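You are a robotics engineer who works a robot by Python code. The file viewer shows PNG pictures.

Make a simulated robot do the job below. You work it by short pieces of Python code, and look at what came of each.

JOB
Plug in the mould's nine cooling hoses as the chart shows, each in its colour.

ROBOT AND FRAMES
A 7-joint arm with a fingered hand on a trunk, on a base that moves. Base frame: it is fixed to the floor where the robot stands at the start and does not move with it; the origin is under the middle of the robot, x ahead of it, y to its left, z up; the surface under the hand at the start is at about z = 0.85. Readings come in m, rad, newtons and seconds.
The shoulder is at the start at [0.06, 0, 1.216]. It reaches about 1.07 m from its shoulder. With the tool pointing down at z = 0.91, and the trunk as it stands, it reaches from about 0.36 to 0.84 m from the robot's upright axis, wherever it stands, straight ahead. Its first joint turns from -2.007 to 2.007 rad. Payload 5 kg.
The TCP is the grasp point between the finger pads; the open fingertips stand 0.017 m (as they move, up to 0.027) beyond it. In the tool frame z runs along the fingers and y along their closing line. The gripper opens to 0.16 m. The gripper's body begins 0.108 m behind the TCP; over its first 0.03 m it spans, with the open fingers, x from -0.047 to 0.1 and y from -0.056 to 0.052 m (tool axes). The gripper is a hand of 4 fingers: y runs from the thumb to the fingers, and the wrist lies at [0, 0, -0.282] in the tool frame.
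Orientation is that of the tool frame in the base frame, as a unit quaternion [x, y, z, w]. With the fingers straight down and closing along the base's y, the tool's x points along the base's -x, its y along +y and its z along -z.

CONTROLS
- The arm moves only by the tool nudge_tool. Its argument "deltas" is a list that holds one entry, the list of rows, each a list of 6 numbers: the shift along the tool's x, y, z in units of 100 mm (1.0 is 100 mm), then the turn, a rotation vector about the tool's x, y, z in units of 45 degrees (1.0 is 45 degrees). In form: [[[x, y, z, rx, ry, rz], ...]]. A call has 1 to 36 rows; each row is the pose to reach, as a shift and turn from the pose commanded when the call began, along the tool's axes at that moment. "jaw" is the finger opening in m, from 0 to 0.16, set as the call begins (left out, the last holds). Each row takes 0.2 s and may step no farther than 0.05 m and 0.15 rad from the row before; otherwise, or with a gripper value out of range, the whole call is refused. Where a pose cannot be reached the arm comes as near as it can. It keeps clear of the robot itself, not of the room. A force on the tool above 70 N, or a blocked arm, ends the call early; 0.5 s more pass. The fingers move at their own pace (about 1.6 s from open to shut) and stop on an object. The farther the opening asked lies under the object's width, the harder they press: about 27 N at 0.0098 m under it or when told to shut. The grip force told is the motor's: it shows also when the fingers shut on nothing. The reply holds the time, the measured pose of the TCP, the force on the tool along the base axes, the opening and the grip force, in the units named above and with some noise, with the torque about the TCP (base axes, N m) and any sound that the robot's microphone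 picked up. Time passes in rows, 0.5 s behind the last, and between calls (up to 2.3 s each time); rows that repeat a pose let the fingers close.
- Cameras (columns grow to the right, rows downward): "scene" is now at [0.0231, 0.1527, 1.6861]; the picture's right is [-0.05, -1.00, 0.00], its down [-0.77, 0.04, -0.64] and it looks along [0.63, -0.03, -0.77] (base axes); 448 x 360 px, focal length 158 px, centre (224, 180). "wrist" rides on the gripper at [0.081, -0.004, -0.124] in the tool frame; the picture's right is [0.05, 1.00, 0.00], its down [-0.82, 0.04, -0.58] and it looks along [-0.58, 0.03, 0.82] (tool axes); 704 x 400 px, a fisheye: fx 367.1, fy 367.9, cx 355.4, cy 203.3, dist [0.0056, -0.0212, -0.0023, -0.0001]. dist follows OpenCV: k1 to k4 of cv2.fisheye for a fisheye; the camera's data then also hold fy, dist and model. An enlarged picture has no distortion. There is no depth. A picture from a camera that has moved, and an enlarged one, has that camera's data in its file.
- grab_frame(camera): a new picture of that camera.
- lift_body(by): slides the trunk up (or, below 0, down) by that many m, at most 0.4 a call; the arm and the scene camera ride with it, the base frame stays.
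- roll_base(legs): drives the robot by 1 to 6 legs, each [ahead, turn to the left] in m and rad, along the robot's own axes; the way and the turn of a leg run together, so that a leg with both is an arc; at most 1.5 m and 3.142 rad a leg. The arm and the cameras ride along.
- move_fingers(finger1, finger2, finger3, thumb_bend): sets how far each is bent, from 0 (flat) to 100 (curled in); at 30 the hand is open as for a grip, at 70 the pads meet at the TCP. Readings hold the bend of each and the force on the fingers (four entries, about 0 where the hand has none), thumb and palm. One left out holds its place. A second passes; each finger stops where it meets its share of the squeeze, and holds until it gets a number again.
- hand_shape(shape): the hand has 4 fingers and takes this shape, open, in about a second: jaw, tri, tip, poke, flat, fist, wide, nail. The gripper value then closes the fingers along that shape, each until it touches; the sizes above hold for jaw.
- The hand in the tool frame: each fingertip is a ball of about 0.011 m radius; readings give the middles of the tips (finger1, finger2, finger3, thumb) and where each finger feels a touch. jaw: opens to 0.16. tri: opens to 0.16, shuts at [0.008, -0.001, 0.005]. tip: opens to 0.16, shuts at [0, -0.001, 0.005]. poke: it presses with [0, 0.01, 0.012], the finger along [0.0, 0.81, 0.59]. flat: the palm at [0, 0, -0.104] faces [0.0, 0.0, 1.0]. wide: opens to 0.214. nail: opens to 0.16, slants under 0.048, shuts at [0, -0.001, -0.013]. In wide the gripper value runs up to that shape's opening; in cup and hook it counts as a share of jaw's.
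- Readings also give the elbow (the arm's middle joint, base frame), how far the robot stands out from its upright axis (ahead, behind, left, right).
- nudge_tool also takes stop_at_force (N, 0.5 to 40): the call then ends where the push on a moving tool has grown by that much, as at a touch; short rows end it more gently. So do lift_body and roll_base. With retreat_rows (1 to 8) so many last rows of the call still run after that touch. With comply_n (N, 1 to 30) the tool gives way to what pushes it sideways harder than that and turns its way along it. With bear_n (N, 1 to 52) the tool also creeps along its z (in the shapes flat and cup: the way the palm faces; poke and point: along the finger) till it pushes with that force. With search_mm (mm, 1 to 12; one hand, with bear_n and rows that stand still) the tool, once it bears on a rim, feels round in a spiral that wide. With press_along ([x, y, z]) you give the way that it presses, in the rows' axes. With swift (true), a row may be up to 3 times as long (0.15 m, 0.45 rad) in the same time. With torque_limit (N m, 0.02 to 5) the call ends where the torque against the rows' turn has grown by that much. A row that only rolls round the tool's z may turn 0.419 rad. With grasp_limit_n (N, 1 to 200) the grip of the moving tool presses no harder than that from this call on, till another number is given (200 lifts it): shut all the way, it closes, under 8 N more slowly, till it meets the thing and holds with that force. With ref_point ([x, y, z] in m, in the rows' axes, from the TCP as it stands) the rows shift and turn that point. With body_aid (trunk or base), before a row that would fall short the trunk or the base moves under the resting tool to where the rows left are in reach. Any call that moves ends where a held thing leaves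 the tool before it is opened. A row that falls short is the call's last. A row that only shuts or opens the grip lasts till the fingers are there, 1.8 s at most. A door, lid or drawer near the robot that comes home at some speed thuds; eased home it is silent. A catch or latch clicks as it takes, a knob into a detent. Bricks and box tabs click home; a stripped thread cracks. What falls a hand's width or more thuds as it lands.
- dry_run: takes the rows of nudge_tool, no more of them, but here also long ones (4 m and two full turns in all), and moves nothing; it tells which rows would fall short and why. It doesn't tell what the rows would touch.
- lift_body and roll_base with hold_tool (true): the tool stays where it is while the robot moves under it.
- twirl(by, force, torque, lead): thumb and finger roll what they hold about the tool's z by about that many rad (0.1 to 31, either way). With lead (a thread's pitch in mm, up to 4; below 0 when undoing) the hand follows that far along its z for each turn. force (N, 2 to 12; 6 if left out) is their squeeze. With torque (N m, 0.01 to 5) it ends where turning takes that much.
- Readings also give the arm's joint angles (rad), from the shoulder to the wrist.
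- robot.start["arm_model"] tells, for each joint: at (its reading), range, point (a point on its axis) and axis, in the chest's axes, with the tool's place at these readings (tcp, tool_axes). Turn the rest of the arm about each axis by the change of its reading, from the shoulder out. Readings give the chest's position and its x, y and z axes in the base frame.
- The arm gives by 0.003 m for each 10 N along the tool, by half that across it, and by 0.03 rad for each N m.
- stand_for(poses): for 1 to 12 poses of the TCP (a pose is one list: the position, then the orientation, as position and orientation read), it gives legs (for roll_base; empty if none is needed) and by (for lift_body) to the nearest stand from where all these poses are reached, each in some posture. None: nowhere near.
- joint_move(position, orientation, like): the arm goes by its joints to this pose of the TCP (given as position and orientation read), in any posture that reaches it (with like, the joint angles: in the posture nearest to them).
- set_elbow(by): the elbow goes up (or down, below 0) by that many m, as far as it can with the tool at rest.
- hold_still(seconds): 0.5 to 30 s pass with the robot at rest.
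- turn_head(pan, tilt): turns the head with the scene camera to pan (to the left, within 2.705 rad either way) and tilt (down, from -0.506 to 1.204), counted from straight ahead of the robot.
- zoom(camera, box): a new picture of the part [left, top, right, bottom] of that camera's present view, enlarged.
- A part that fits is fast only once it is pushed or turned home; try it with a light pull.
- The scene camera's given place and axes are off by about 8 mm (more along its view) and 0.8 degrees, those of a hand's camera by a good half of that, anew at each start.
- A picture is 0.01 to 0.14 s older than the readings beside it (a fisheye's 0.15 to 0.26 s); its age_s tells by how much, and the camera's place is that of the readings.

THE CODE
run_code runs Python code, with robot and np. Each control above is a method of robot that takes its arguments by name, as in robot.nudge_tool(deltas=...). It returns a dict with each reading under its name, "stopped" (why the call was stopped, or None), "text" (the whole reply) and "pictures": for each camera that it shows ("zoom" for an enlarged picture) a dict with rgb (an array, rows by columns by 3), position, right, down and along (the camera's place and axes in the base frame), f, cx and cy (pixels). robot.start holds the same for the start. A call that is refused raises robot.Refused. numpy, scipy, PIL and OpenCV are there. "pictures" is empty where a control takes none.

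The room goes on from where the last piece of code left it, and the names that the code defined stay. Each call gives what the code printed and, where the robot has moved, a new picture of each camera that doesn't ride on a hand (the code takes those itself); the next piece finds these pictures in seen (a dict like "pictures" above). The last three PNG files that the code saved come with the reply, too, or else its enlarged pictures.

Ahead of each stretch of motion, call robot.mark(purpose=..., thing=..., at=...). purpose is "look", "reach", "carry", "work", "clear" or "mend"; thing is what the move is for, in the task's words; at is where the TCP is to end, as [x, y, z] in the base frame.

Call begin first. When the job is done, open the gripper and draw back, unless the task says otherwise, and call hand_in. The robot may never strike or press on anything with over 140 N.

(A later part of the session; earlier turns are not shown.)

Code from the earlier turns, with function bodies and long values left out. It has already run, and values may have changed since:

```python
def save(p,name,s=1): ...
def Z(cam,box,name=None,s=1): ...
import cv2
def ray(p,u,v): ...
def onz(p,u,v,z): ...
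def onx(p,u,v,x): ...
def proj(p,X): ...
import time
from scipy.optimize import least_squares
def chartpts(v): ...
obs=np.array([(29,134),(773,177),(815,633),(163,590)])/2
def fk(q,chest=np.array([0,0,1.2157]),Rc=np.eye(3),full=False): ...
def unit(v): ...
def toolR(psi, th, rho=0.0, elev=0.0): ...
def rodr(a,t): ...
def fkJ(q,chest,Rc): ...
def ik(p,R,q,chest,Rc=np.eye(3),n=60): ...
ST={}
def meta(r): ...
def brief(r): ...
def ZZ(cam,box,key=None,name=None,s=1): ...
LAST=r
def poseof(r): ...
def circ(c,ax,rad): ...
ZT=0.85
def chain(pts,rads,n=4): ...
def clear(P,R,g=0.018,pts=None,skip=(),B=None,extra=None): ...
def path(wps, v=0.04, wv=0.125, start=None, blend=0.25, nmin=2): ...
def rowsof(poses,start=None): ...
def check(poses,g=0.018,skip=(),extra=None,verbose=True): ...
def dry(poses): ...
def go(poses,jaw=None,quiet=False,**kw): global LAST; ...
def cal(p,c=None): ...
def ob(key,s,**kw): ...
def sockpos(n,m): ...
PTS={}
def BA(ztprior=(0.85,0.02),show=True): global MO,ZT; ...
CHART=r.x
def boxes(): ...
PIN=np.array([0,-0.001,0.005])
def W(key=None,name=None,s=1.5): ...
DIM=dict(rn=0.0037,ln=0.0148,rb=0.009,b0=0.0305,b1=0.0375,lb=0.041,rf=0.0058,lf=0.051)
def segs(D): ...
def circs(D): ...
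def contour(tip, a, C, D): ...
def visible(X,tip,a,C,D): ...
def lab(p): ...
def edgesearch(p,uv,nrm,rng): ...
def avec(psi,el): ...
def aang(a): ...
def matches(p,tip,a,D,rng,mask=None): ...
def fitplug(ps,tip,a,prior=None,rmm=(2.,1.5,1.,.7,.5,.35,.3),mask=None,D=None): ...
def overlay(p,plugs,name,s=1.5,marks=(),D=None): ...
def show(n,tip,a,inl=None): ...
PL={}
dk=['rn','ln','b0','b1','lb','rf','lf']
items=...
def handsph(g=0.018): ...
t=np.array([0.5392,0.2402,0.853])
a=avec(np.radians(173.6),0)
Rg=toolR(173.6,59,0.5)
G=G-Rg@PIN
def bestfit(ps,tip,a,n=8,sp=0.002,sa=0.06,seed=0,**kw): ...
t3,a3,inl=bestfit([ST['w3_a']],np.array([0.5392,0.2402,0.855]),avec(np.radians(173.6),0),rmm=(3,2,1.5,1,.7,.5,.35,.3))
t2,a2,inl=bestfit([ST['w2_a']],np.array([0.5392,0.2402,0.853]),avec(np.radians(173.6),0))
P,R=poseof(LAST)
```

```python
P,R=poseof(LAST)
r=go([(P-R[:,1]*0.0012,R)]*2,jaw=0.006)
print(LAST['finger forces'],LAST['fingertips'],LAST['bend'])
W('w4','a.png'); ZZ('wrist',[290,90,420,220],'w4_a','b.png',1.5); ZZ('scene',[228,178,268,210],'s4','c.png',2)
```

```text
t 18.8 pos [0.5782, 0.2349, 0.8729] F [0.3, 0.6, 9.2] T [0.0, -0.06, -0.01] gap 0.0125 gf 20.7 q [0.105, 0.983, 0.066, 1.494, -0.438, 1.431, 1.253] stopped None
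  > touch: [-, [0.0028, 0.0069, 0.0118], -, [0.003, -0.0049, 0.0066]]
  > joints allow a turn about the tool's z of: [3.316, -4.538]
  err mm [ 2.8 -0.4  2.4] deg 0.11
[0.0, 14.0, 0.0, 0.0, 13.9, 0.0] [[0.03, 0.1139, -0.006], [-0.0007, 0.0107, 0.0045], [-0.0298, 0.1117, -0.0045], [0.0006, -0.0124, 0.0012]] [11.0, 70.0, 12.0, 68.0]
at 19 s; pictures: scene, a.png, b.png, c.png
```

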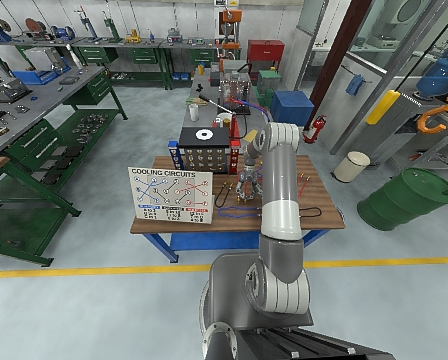

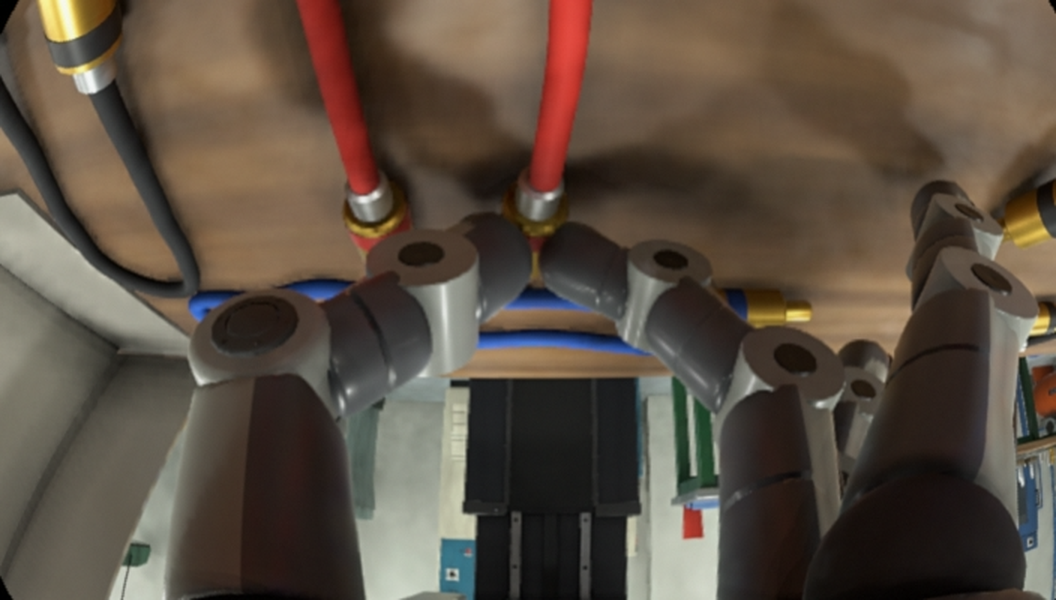

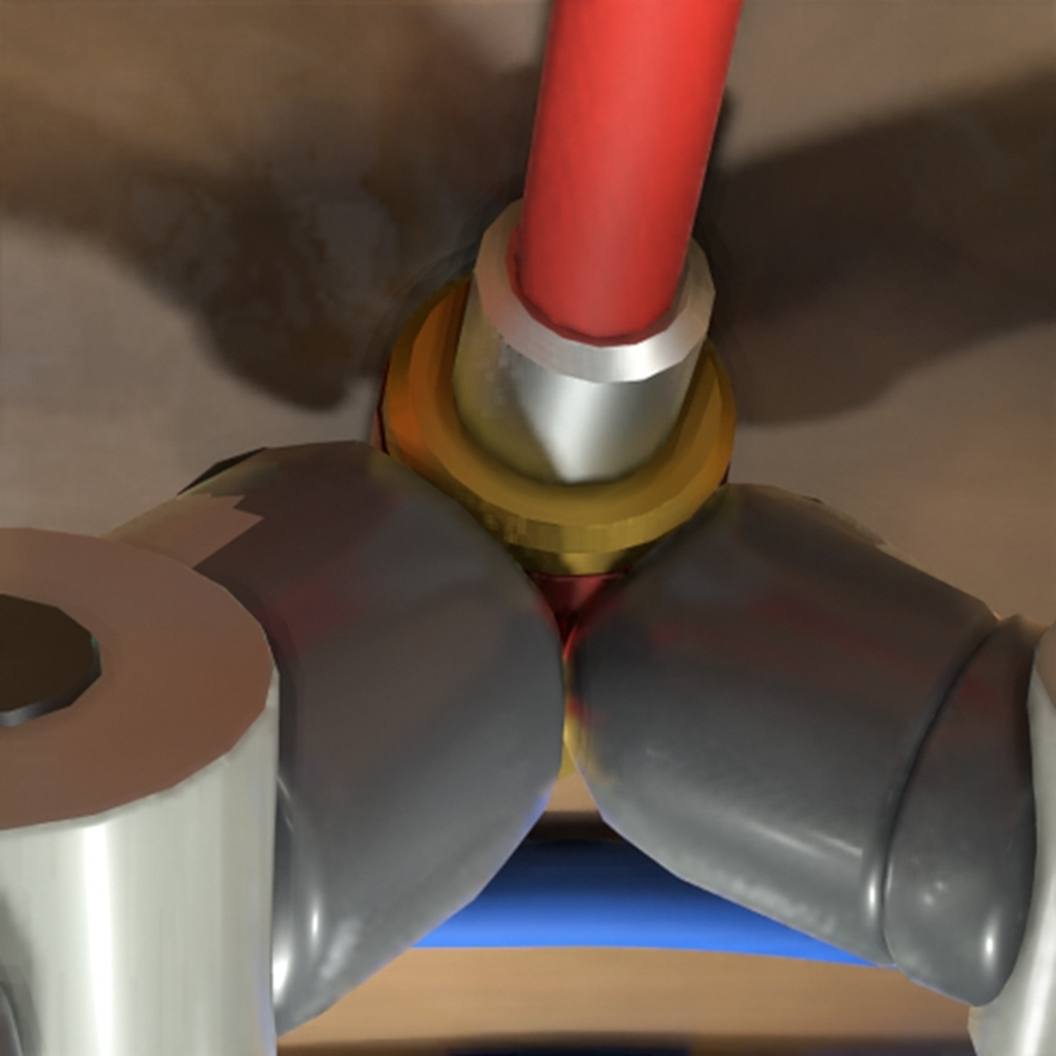

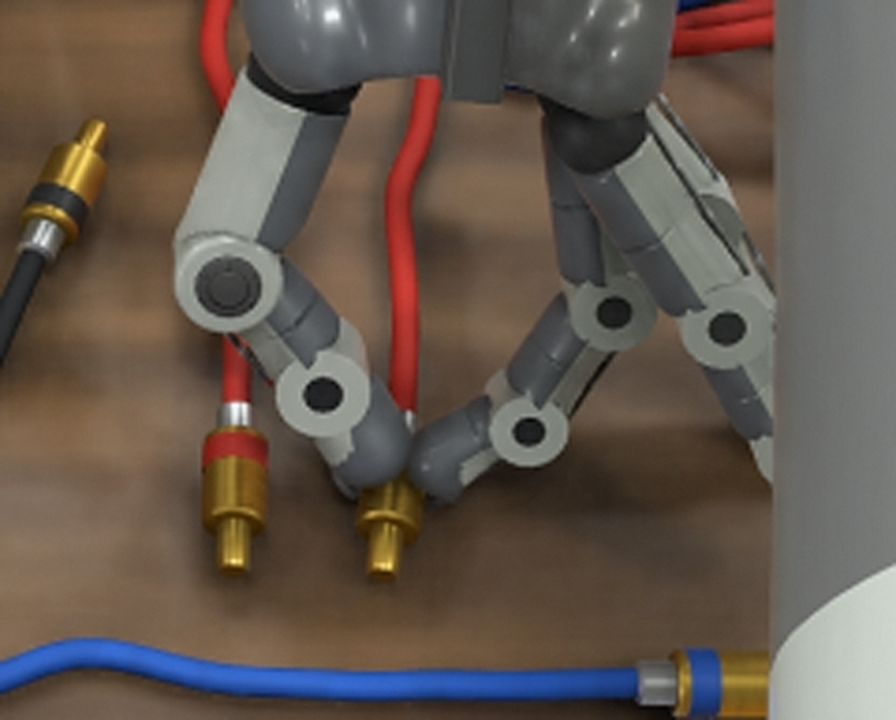

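```python
robot.mark(purpose='mend',thing='red hose plug',at=[0.575,0.234,0.866])
P,R=poseof(LAST)
r=go([(P,R)],jaw=0.025)
print(LAST['finger forces'],LAST['fingertips'],LAST['bend'])
ZZ('wrist',[290,90,420,220],'w5_a')
t5,a5,inl=bestfit([ST['w5_a']],t3+[0.003,0.001,0],a3,rmm=(3,2,1.5,1,.7,.5,.35,.3)); show('w5',t5,a5,inl)
P,R=poseof(LAST); print('grip pt in tool',R.T@(t5-a5*.034-P))
overlay(ST['w5_a'],[(t5,a5)],'a.png',marks=[P+R@np.array(f) for f in LAST['fingertips']])
```

```text
t 21.5 pos [0.5761, 0.2349, 0.8757] F [-0.4, -0.6, 0.2] T [0.01, -0.01, 0.01] gap 0.0263 gf 0.0 q [0.103, 0.977, 0.063, 1.496, -0.44, 1.435, 1.253] stopped None
  > mean force: [0.18, -0.13, 0.69]
  > joints allow a turn about the tool's z of: [3.491, -4.538]
  err mm [-2.1  0.   2.8] deg 0.36
[0.1, 0.1, 0.0, 0.1, 0.0, 0.1] [[0.03, 0.1251, -0.0151], [-0.0004, 0.0236, 0.0062], [-0.0296, 0.1244, -0.015], [-0.0002, -0.0261, 0.0044]] [1.0, 64.0, 2.0, 63.0]
w5 tip [0.5412 0.2458 0.8544] psi 170.9 el 0.1 inl 97
grip pt in tool [ 0.0093 -0.0057  0.0192]
at 22 s; pictures: scene, a.png
```

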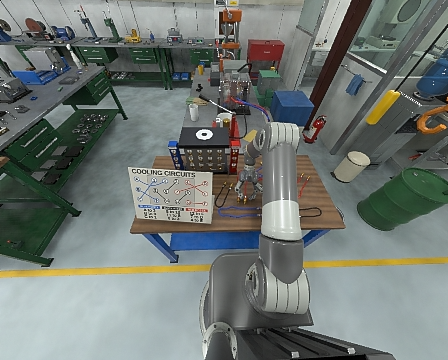

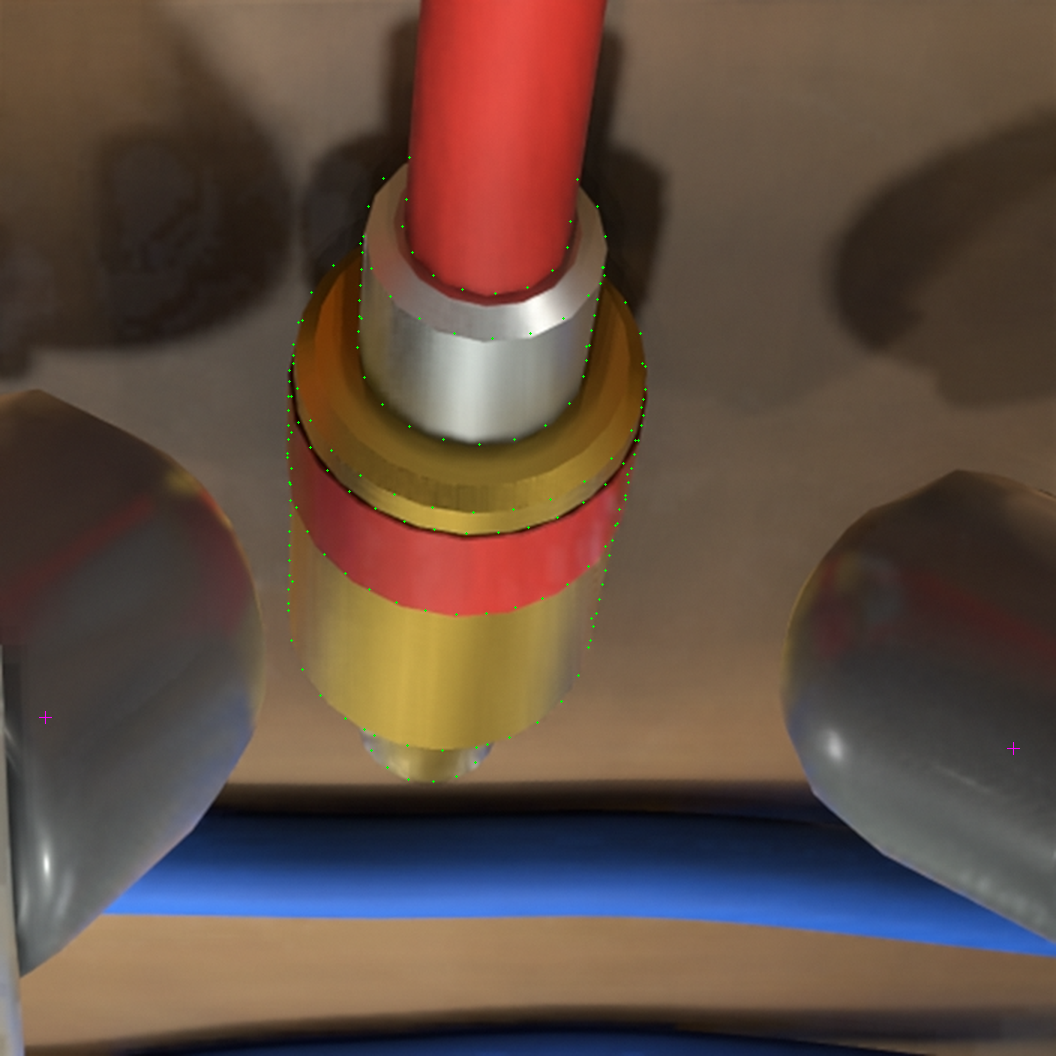

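```python
Rg=toolR(171.5,62,-2.0); G=t5-a5*0.033; G[2]=0.871; G=G-Rg@PIN-Rg[:,1]*0.001
r=go([(G+[0,0,-0.002*i],Rg) for i in range(1,10)],stop_at_force=6)
P,R=poseof(LAST); print(LAST['finger forces'],LAST['fingertips'],[np.round(P+R@np.array(f),4) for f in LAST['fingertips']])
ZZ('wrist',[290,90,420,220],'w6_a')
t6,a6,inl=bestfit([ST['w6_a']],t5,a5,rmm=(3,2,1.5,1,.7,.5,.35,.3)); show('w6',t6,a6,inl); print('grip pt in tool',R.T@(t6-a6*.034-P))
overlay(ST['w6_a'],[(t6,a6)],'a.png',marks=[P+R@np.array(f) for f in LAST['fingertips']]); ZZ('scene',[228,178,268,210],'s6','c.png',2)
```

```text
t 22.6 pos [0.5769, 0.2406, 0.8702] F [-0.6, -0.8, 1.9] T [-0.03, 0.02, 0.03] gap 0.0246 gf 0.2 q [0.133, 0.955, 0.086, 1.548, -0.375, 1.34, 1.265] stopped stopped in row 3: the force on the tool changed by as much as was asked; the commanded pose now lies on the row's line, as far along as the tool got
  > touch: [-, [0.0061, 0.0207, 0.0187], -, -]
  > joints allow a turn about the tool's z of: [3.491, -4.712]
  > stopped in row 3: the force on the tool changed by as much as was asked; the commanded pose now lies on the row's line, as far along as the tool got
  err mm [ 0.8  0.5 12.8] deg 0.73
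[0.0, 1.1, 0.1, 0.1, 0.2, 0.0] [[0.03, 0.1251, -0.0151], [-0.0004, 0.0236, 0.0062], [-0.0296, 0.1244, -0.015], [0.0004, -0.0255, 0.0043]] [array([0.5926, 0.1121, 0.8648]), array([0.5703, 0.2179, 0.8641]), array([0.5407, 0.1192, 0.8932]), array([0.5788, 0.2662, 0.8671])]
w6 tip [0.5427 0.2453 0.8538] psi 171.0 el 0.2 inl 96
grip pt in tool [0.0074 0.0013 0.0148]
at 23 s; pictures: scene, a.png, c.png
```

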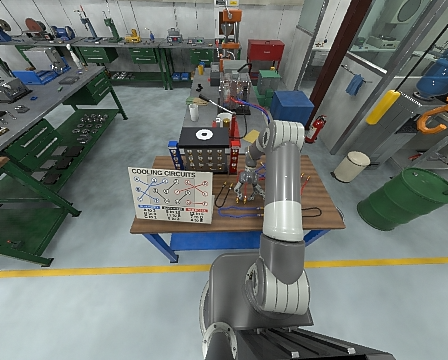

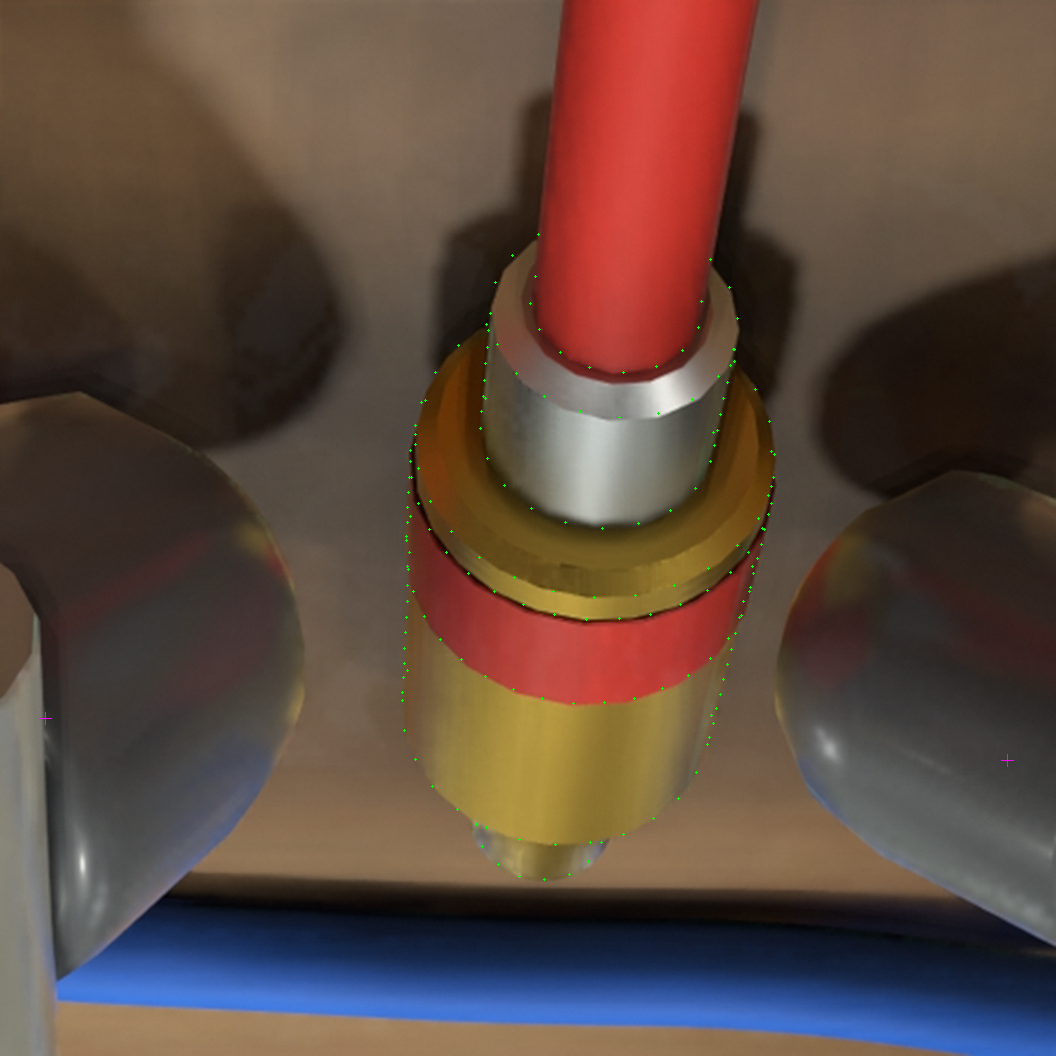

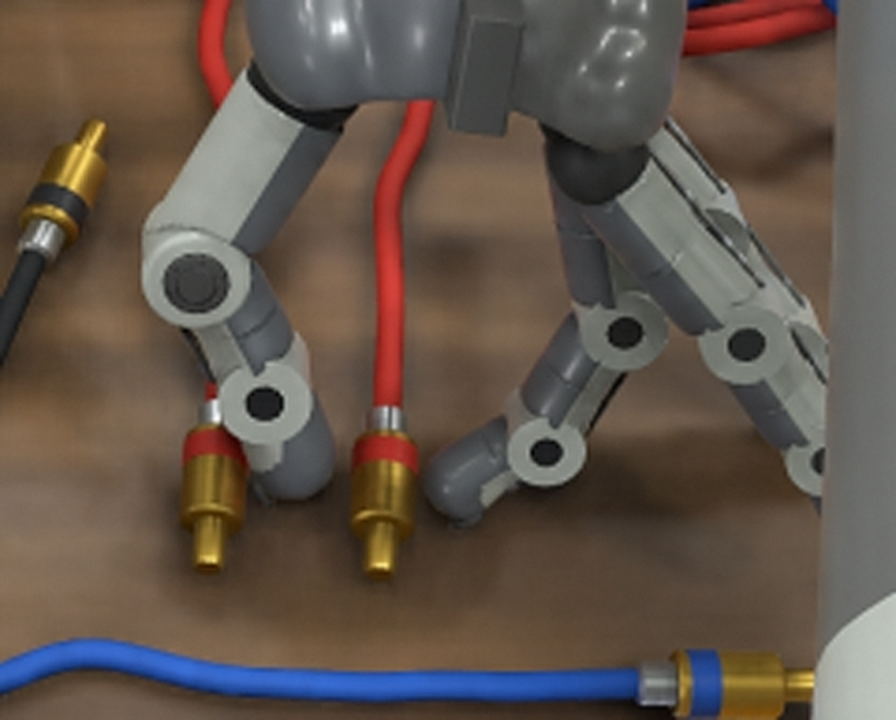

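```python
P,R=poseof(LAST)
r=go([(P+R[:,1]*0.0015,R)]*5,jaw=0.0,grasp_limit_n=8,bear_n=5)
P,R=poseof(LAST); print(LAST['finger forces'],LAST['fingertips'],LAST['bend'],[np.round(P+R@np.array(f),4) for f in LAST['fingertips']])
ZZ('wrist',[290,90,420,220],'w7_a','a.png',1.5); ZZ('scene',[228,178,268,210],'s7','c.png',2)
```

```text
t 24.2 pos [0.5758, 0.2406, 0.8694] F [0.3, -0.9, 2.9] T [-0.42, -0.04, 0.02] gap 0.0127 gf 7.2 q [0.136, 0.948, 0.086, 1.56, -0.37, 1.321, 1.269] stopped None
  > mean force: [0.14, -0.47, 2.47]
  > touch: [[0.0347, 0.1185, -0.0015], [0.0008, 0.0077, 0.0087], -, [0.0011, -0.0086, 0.0073]]
  > joints allow a turn about the tool's z of: [3.491, -4.712]
  err mm [-0.9  1.5 -0.7] deg 0.61
[3.3, 5.9, 0.1, 0.0, 6.5, 0.1] [[0.0305, 0.1179, -0.0083], [-0.0003, 0.0161, 0.0052], [-0.0297, 0.1118, -0.004], [-0.0001, -0.0181, 0.0051]] [8.0, 67.0, 13.0, 67.0] [array([0.59  , 0.1199, 0.858 ]), array([0.5709, 0.2252, 0.8643]), array([0.5361, 0.1327, 0.8827]), array([0.5759, 0.259 , 0.8656])]
at 24 s; pictures: scene, a.png, c.png
```

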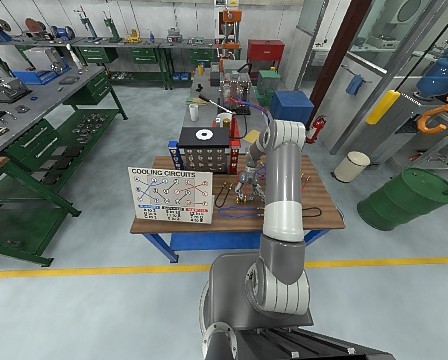

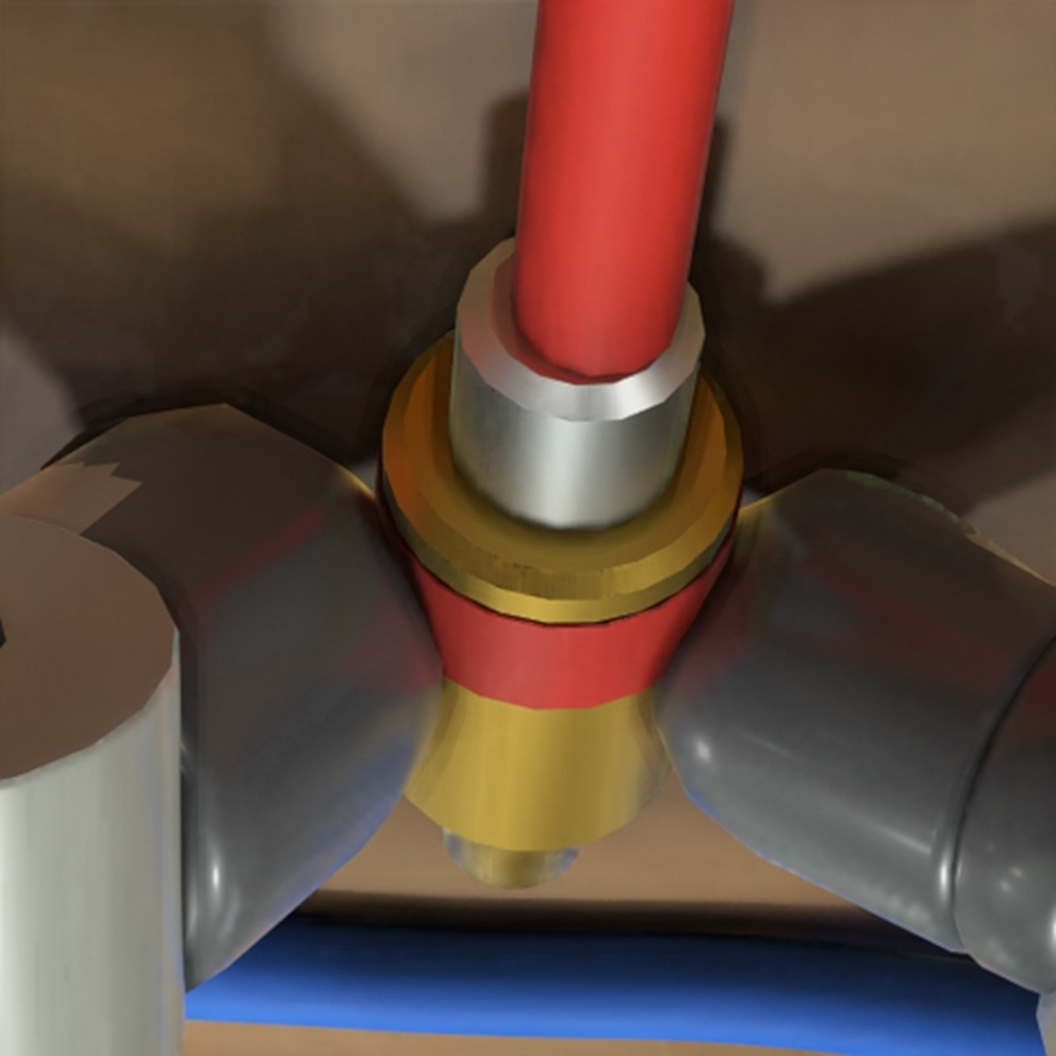

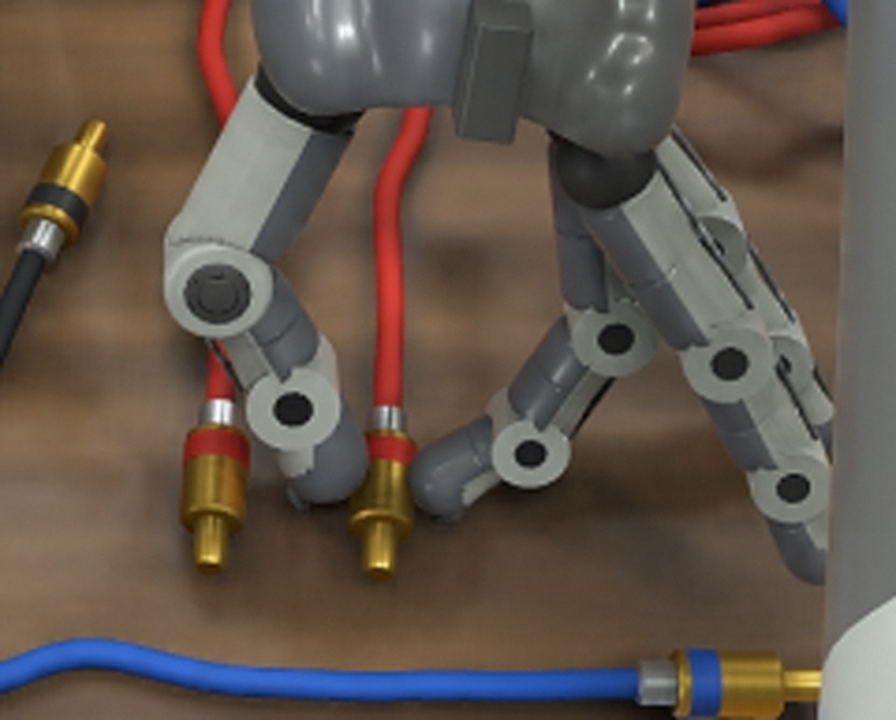

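```python
robot.mark(purpose='carry',thing='red hose plug',at=[0.575,0.24,0.91])
P,R=poseof(LAST)
r=go([(P+[0,0,z],R) for z in (0.004,0.01,0.018,0.026,0.034,0.04)])
P,R=poseof(LAST); print(LAST['finger forces'],LAST['fingertips'],LAST['bend'])
W('w8','b.png'); ZZ('wrist',[290,90,420,220],'w8_a','a.png',1.5); ZZ('scene',[215,150,290,210],'s8','c.png',2)
```

```text
t 25.7 pos [0.5757, 0.2404, 0.8933] F [0.4, -0.3, 0.0] T [0.03, 0.01, 0.01] gap 0.0001 gf 1.0 q [0.138, 0.904, 0.084, 1.574, -0.374, 1.361, 1.244] stopped stopped in row 6: the held thing left the tool; the commanded pose is now the measured one
  > joints allow a turn about the tool's z of: [3.491, -4.712]
  > stopped in row 6: the held thing left the tool; the commanded pose is now the measured one
  err mm [ -0.1  -0.2 -16.1] deg 0.51
[0.0, 0.0, 0.2, 0.1, 0.0, 0.0] [[0.0304, 0.124, -0.0137], [0.0, 0.0099, 0.0056], [-0.0295, 0.124, -0.0149], [-0.0003, -0.0131, 0.0041]] [3.0, 70.0, 2.0, 70.0]
at 26 s; pictures: scene, b.png, a.png, c.png
```

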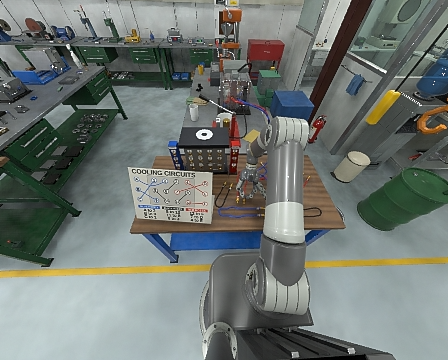

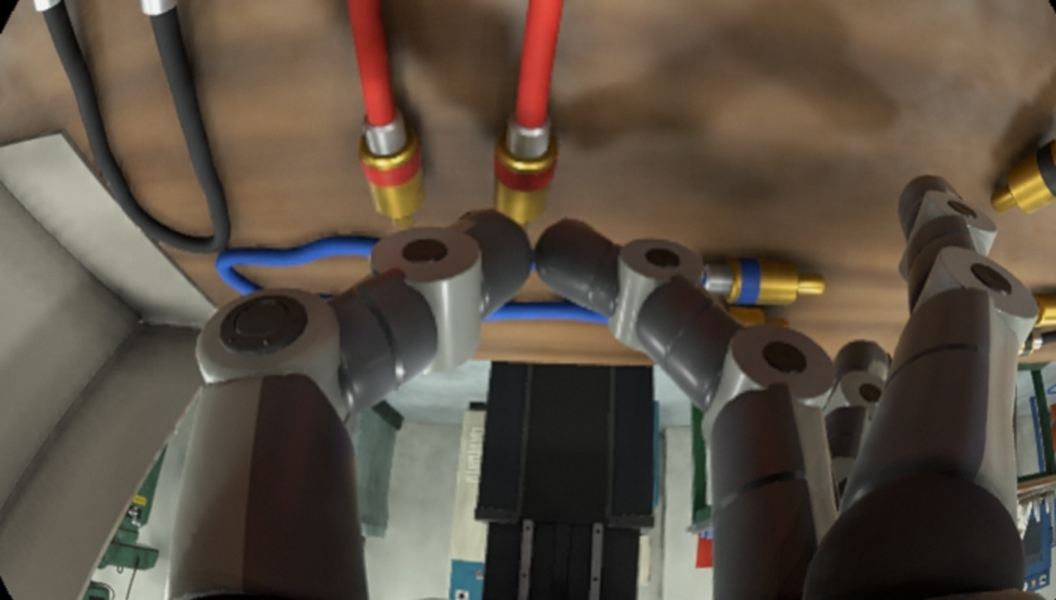

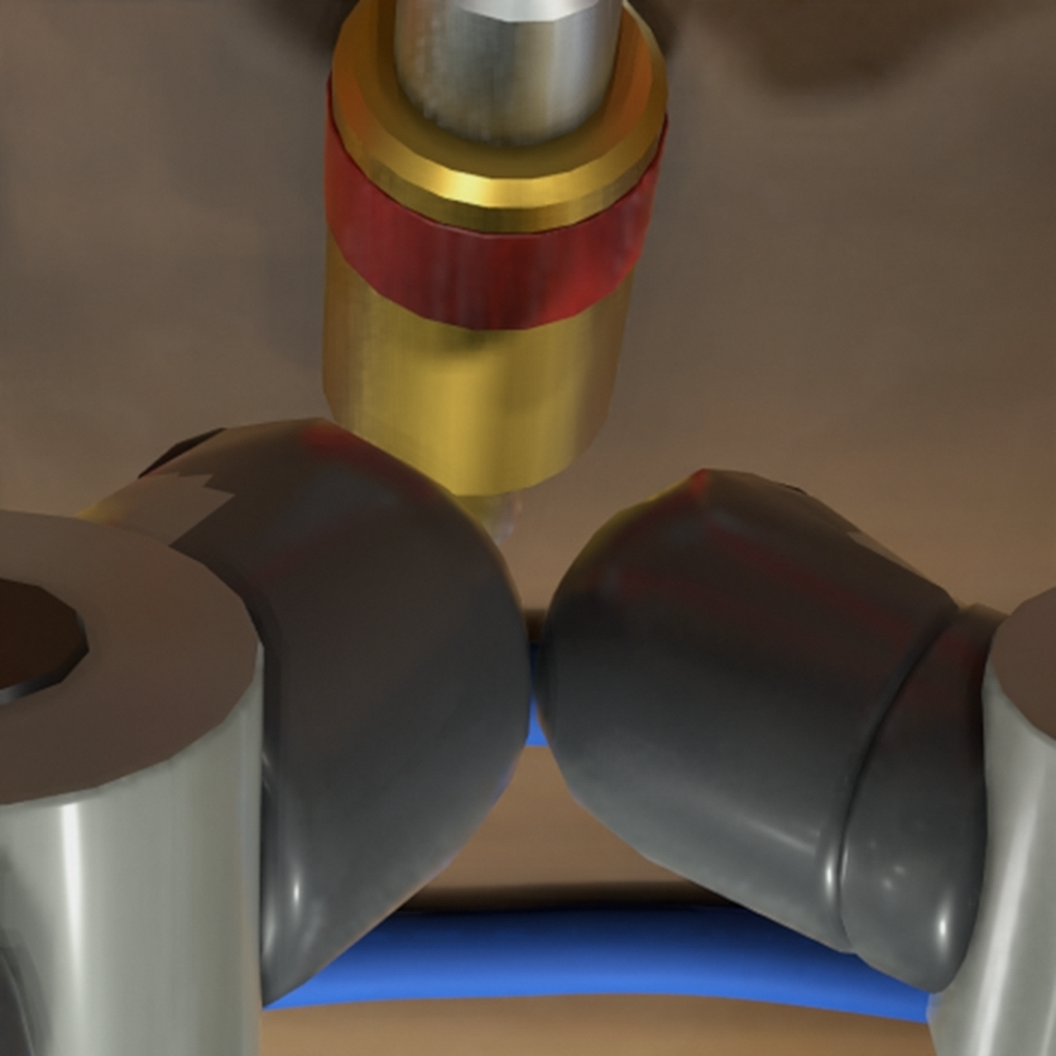

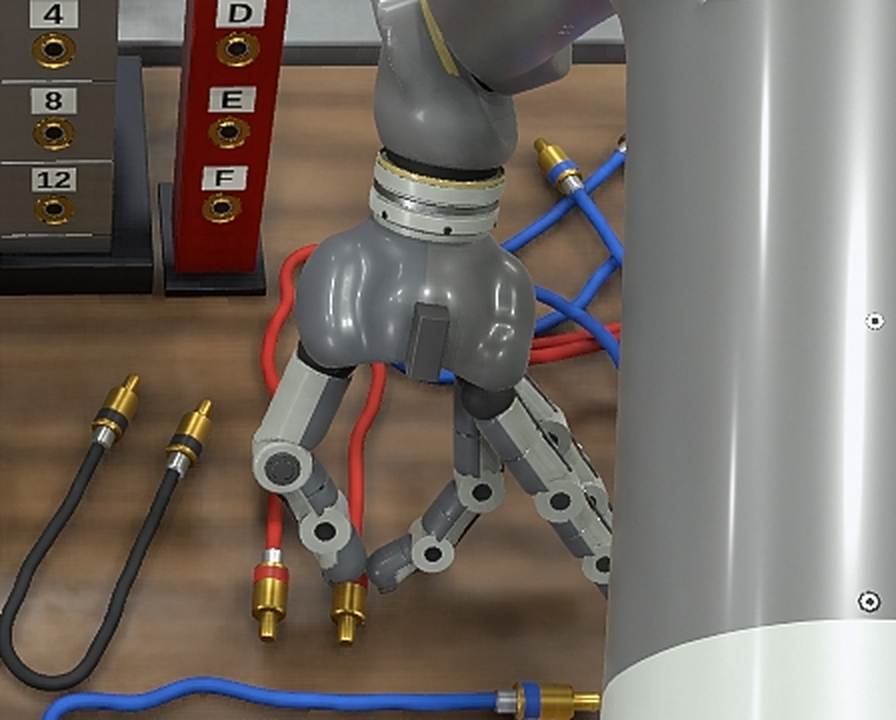

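```python
robot.mark(purpose='mend',thing='red hose plug',at=[0.575,0.24,0.91])
P,R=poseof(LAST)
go(path([(P+[0,0,0.015],toolR(171.5,64,3))],v=0.02,wv=0.06),grasp_limit_n=200)
LAST=robot.hand_shape(shape='nail'); brief(LAST); print(LAST['fingertips'],LAST['bend'])
P,R=poseof(LAST)
go([(P,R)],jaw=0.028); print(LAST['fingertips'],LAST['bend'])
W('w9','b.png'); ZZ('wrist',[270,50,440,240],'w9_a','a.png',1.5); ZZ('scene',[226,168,276,208],'s9','c.png',2)
```

```text
t 27.0 pos [0.5743, 0.2404, 0.9084] F [-0.1, -0.3, 0.7] T [0.02, 0.0, -0.01] gap 0.0 gf 27.3 q [0.07, 0.85, 0.044, 1.614, -0.401, 1.333, 1.347] stopped None
  > joints allow a turn about the tool's z of: [3.316, -4.712]
  err mm [-1.4  0.   0.1] deg 0.16
t 27.9 pos [0.5744, 0.2407, 0.9084] F [-1.0, -0.6, 0.6] T [-0.02, 0.03, 0.0] gap 0.1602 gf 0.0 q [0.07, 0.85, 0.044, 1.614, -0.401, 1.335, 1.347] stopped None
[[0.0302, 0.1243, -0.0141], [0.0001, 0.0876, 0.0079], [-0.0301, 0.1218, -0.0131], [-0.0002, -0.0868, 0.0073]] [2.0, 31.0, 3.0, 31.0]
t 31.0 pos [0.5744, 0.2408, 0.9083] F [0.4, -0.9, 0.2] T [0.03, -0.02, 0.0] gap 0.028 gf 0.0 q [0.07, 0.85, 0.044, 1.614, -0.401, 1.335, 1.347] stopped None
  > mean force: [0.05, 0.04, 0.07]
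  > joints allow a turn about the tool's z of: [3.316, -4.712]
  err mm [ 0.   0.1 -0.1] deg 0.00
[[0.0303, 0.1255, -0.0153], [-0.0001, 0.0235, -0.0105], [-0.0302, 0.1174, -0.0082], [0.0003, -0.0276, -0.0143]] [1.0, 68.0, 7.0, 53.0]
at 31 s; pictures: scene, b.png, a.png, c.png
```

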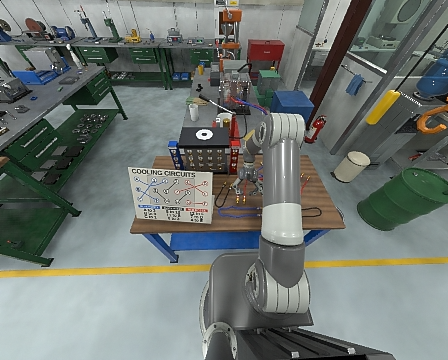

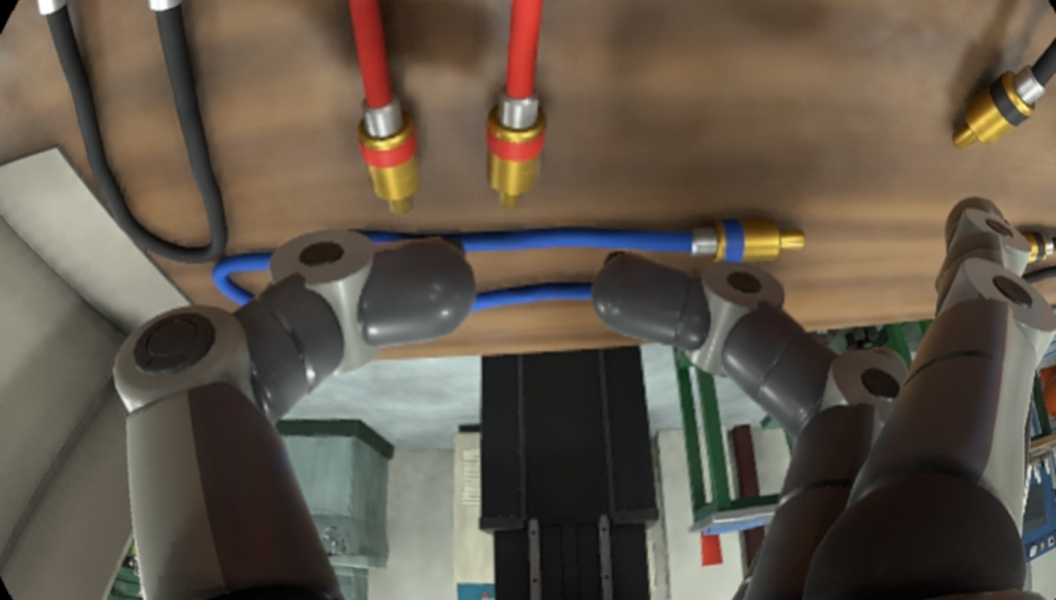

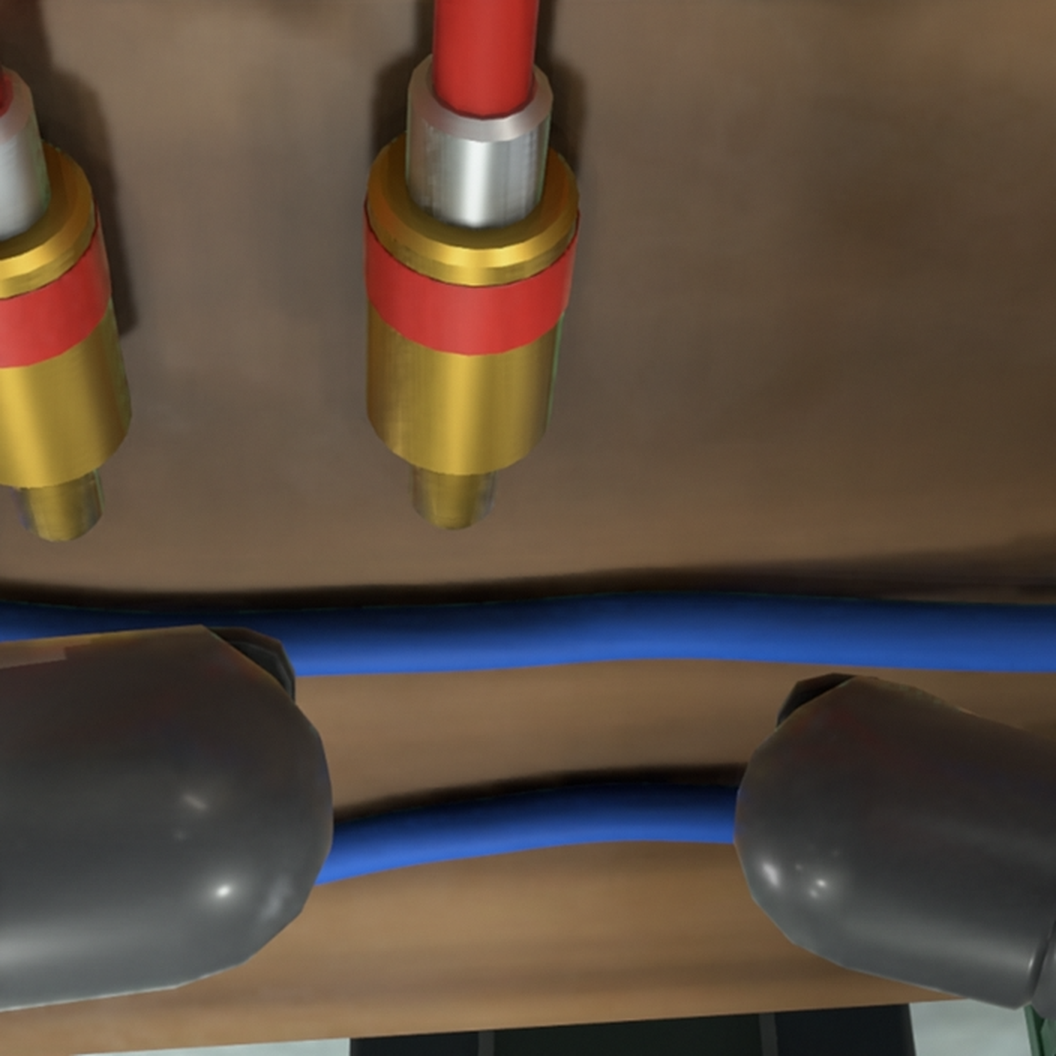

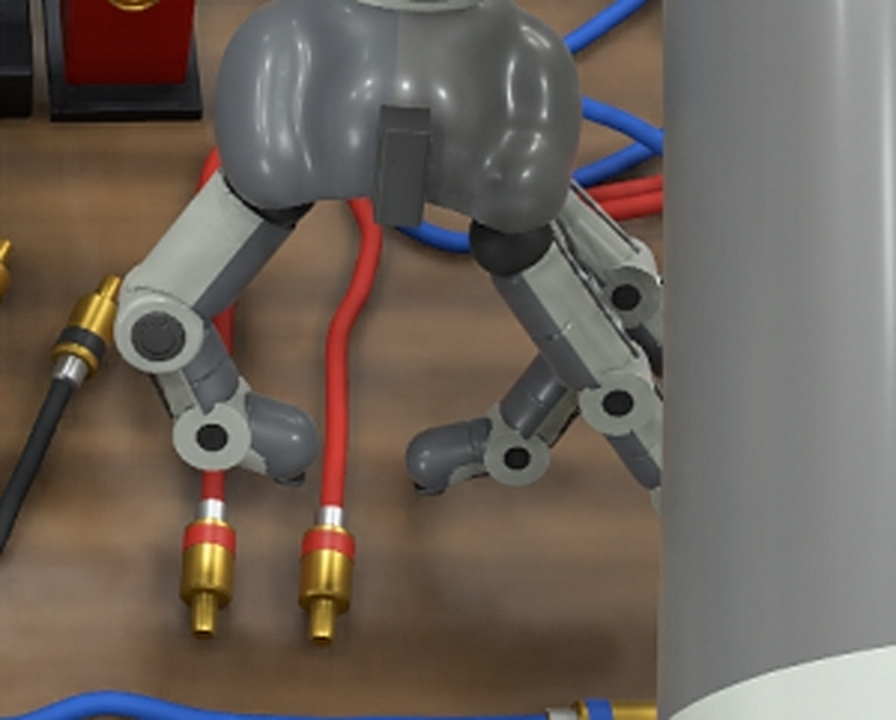

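```python
BA(ztprior=(0.8502,0.0004))
CHART=least_squares(lambda v:np.r_[(proj(cal(ST['p1']),chartpts(v))-obs).ravel(),(chartpts(v)[1]-PTS['chartTR'])*700],CHART).x; print(chartpts(CHART))
def intool(p,u,v,x,s=1.5):
    m=p['meta']; P,R=poseof(m); o,d=ray(cal(p),(u+.5)/s-.5,(v+.5)/s-.5); o=R.T@(o-P); d=R.T@d; return o+d*(x-o[0])/d[0]
for key,pts_ in dict(w9=dict(fDIP=(745,285,.0105),fPIP=(880,382,.012),tDIP=(322,253,.012),tPIP=(172,340,.014),fapex=(594,300,0),tapex=(476,292,0),f1DIP=(997,228,.0405),f1PIP=(1015,290,.042)),
                     w2=dict(fDIP=(716,262,.0105),fPIP=(826,366,.012),tDIP=(374,250,.012),tPIP=(220,330,.014),fapex=(592,258,0),tapex=(478,252,0)),
                     w1=dict(fDIP=(862,287,.0105),tDIP=(196,248,.012),tPIP=(179,342,.014))).items():
    for n,(u,v,x) in pts_.items(): print(key,n,intool(ST[key],u,v,x))
ontable=lambda t,a:[(t[2]-a[2]*.028-ZT-.009)/.0007,a[2]/.02]
t9,a9,inl=bestfit([ST['w9_a']],t6+[0,0,0.005],a6,rmm=(3,2,1.5,1,.7,.5,.35,.3)); show('w9',t9,a9,inl)
tn,an,inl=bestfit([ST['w9']],PTS['R1Lt'],a9,prior=ontable,rmm=(3,2,1.5,1,.7,.5)); show('nb',tn,an,inl)
P,R=poseof(LAST); overlay(ST['w9'],[(t9,a9),(tn,an)],'a.png',2,marks=[P+R@np.array(f) for f in LAST['fingertips']])
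```

```text
cost 32.53796922372404 352 
scene [-0.0027 -0.0032 -0.0118 -0.016   0.0152 -0.0167] 
wrist [-0.0008  0.0054  0.002  -0.0021  0.0026 -0.0028] [0.0009 0.0012 0.0015 0.0032 0.0022 0.0026] 
mould [ 0.7964  0.4867  0.9732 -0.0023  0.0602  0.0604  0.1854  0.    ] [0.0019 0.0016 0.0013 0.0036 0.0002 0.0003 0.0007 0.0004] 
ZT 0.8501467788336212 0.00040414469942671343
[('p2', 'postTR', array([-3.5, -0.5])), ('w2', 'chartBR', array([-0. ,  2.6])), ('w2_b', 'B1at', array([-2.8,  1. ]))]
[[0.6149 0.8533 1.1141]
 [0.5713 0.4332 1.1141]
 [0.4208 0.4488 0.853 ]
 [0.4644 0.8689 0.853 ]]
w9 fDIP [ 0.0105  0.0496 -0.021 ]
w9 fPIP [ 0.012   0.0691 -0.0565]
w9 tDIP [ 0.012  -0.0503 -0.0183]
w9 tPIP [ 0.014  -0.0707 -0.0553]
w9 fapex [ 0.      0.0147 -0.0151]
w9 tapex [ 0.     -0.0141 -0.014 ]
w9 f1DIP [ 0.0405  0.1101 -0.0344]
w9 f1PIP [ 0.042   0.083  -0.0663]
w2 fDIP [ 0.0105  0.0439 -0.0105]
w2 fPIP [ 0.012   0.0564 -0.0509]
w2 tDIP [ 0.012  -0.0387 -0.0152]
w2 tPIP [ 0.014  -0.0619 -0.0501]
w2 fapex [0.     0.0151 0.0058]
w2 tapex [ 0.     -0.0161  0.0062]
w1 fDIP [ 0.0105  0.0866 -0.0153]
w1 tDIP [ 0.012  -0.0904 -0.014 ]
w1 tPIP [ 0.014  -0.0718 -0.0533]
w9 tip [0.5448 0.2504 0.86  ] psi 169.9 el -0.5 inl 59
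nb tip [0.5493 0.2914 0.8591] psi 159.9 el -0.5 inl 38
at 31 s; pictures: a.png
```

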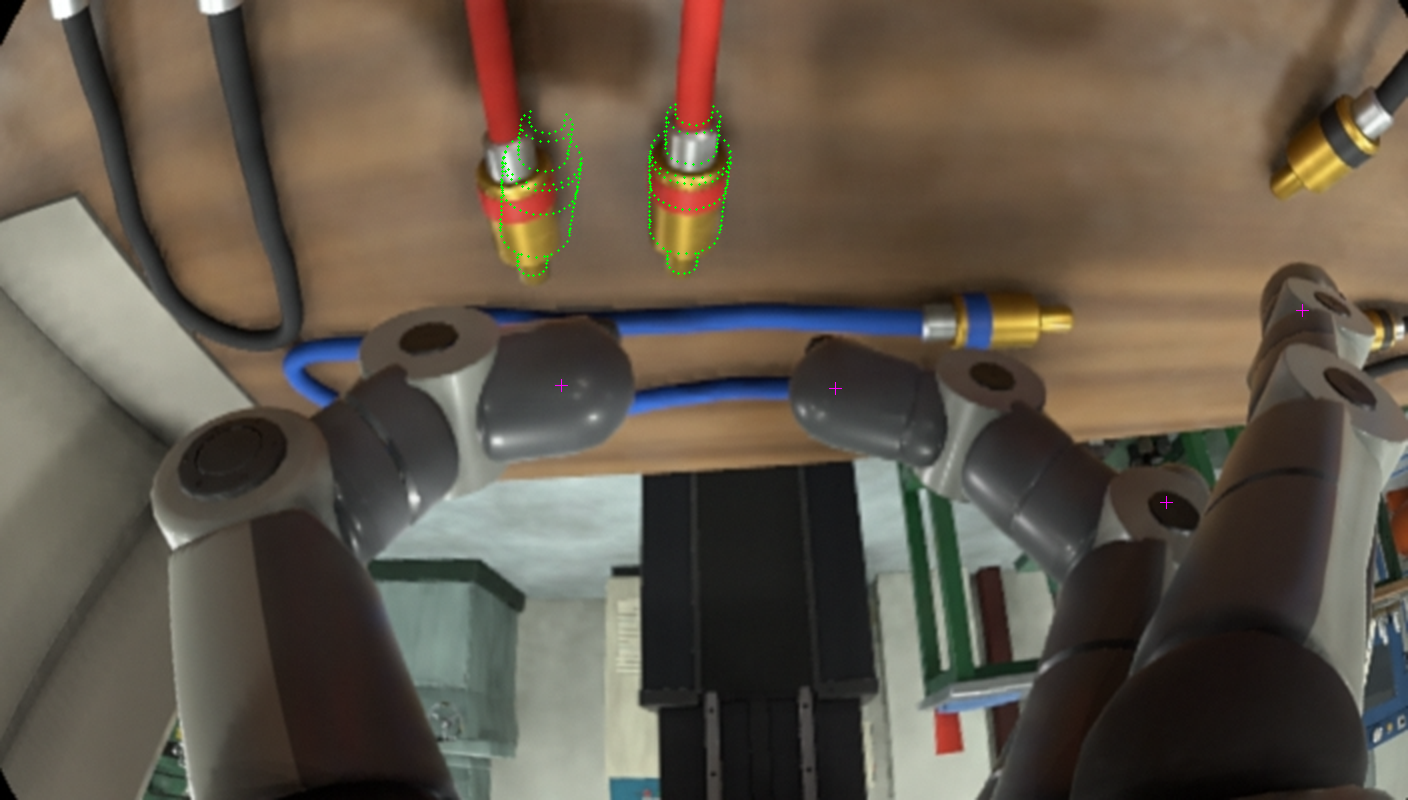

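```python
def classes(rgb,col):
    f=rgb.astype(np.float32)+4; R_,G_,B_=f[...,0],f[...,1],f[...,2]; mx=f.max(2); sat=1-f.min(2)/mx
    gold=(B_/G_<0.53)&(R_/G_<1.85)&(R_/G_>0.95)
    if col=='red': band=(R_/G_>2.05)&(B_/G_>0.6)
    elif col=='blue': band=(B_/R_>1.6)
    else: band=(mx<88)&(sat<0.2)
    grey=(sat<0.24); silver=grey&(mx>95)
    return [np.where(gold,1,np.where(grey,-0.25,-0.6)),np.where(band,1.6,np.where(gold,-1.2,-0.5)),np.where(silver,1,np.where(gold|band,-1,-0.15)),np.where(band,0.7,np.where(gold,-1,-0.3))]
CT=np.linspace(0,2*np.pi,14,endpoint=False); CC,CS=np.cos(CT),np.sin(CT)
def coarse(ps,tip,a,col,sp=0.005,sa=0.15,prior=None,it=16,N=150,seed=0):
    D=DIM; SG=np.array([(0,D['ln'],D['rn'],0),(D['ln']+.0005,D['b0'],D['rb'],0),(D['b0'],D['b1'],D['rb'],1),(D['b1'],D['lb']-.0005,D['rb']-.0003,0),(D['lb'],D['lf'],D['rf'],2),(D['lf'],D['lf']+.008,.004,3)])
    V=[]; M=0.028
    for p in ps:
        q=cal(p); c=tip-a*M; dist=np.linalg.norm(c-q['position']); sc=q['f']/dist/1000; k=min(1,3.2/sc); u,v=proj(q,c)[0]; h=(42+3000*sp)*sc*1.25
        H,Wd=p['rgb'].shape[:2]; x0,x1,y0,y1=int(max(0,u-h)),int(min(Wd,u+h)),int(max(0,v-h)),int(min(H,v+h))
        cl=[cv2.resize(m.astype(np.float32),None,fx=k,fy=k,interpolation=cv2.INTER_AREA) for m in classes(p['rgb'][y0:y1,x0:x1],col)]
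        V.append((q,np.array([x0,y0]),k,np.stack([np.zeros_like(cl[0])]+cl),1/(sc*k)**2))
    def score(x):
        a=avec(*x[3:]); t=x[:3]+a*M; e1=unit(np.cross(a,[0.1,0.2,1])); e2=np.cross(a,e1); ring=np.outer(CC,e1)+np.outer(CS,e2)
        X=(t-SG[:,:2,None,None]*a+SG[:,2,None,None,None]*ring).reshape(-1,3); tot=0
        for q,o,k,cl,wt in V:
            uv=((proj(q,X)-o+.5)*k-.5).reshape(len(SG),-1,2); L=np.zeros(cl.shape[1:],np.uint8); sc_=-(q['position']-t)@a
            for i in np.argsort(-np.abs(SG[:,:2].mean(1)-sc_)): cv2.fillConvexPoly(L,cv2.convexHull((np.clip(uv[i],-2000,2000)*16).astype(np.int32)),int(SG[i,3])+1,shift=4)
            yy,xx=np.nonzero(L); tot+=cl[L[yy,xx],yy,xx].sum()*wt
        if prior: tot-=3*np.sum(np.square(prior(t,a)))
        return tot
    rs=np.random.RandomState(seed); mu=np.r_[tip-a*M,aang(a)]; C=np.diag(np.square([sp,sp,sp,sa,sa])); best=(score(mu),mu)
    for i in range(it):
        xs=rs.multivariate_normal(mu,C,N*(3 if i==0 else 1)); xs[0]=best[1]; s=np.array([score(x) for x in xs]); o=np.argsort(-s)[:N//7]; best=(s[o[0]],xs[o[0]])
        d=xs[o]-mu; C=0.25*C+0.75*d.T@d/len(o); mu=xs[o].mean(0)
    x=best[1]; a=avec(*x[3:]); return x[:3]+a*M,a,best[0]
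def findplug(ps,tip,a,col,sp=0.005,sa=0.15,prior=None,name='',n=6,mask=None):
    t,a,s=coarse(ps,np.array(tip,float),unit(a),col,sp,sa,prior)
    t,a,inl=bestfit(ps,t,a,n=n,sp=0.0007,sa=0.025,prior=prior,rmm=(1.2,1,.7,.5,.35,.3,.25),mask=mask); show(name,t,a,(inl,round(s))); return t,a
t0=time.time()
t9,a9=findplug([ST['w9_a']],t9,a9,'red',name='R1R')
tn,an=findplug([ST['w9']],tn,an,'red',prior=ontable,name='R1L'); print(time.time()-t0)
overlay(ST['w9'],[(t9,a9),(tn,an)],'a.png',2); overlay(ST['w9_a'],[(t9,a9),(tn,an)],'b.png',1.5)
```

```text
R1R tip [0.5421 0.2508 0.8599] psi 169.9 el 0.1 inl (131, 604)
R1L tip [0.545  0.2921 0.8587] psi 170.9 el 0.0 inl (117, 484)
13.38929271697998
at 31 s; pictures: a.png, b.png
```

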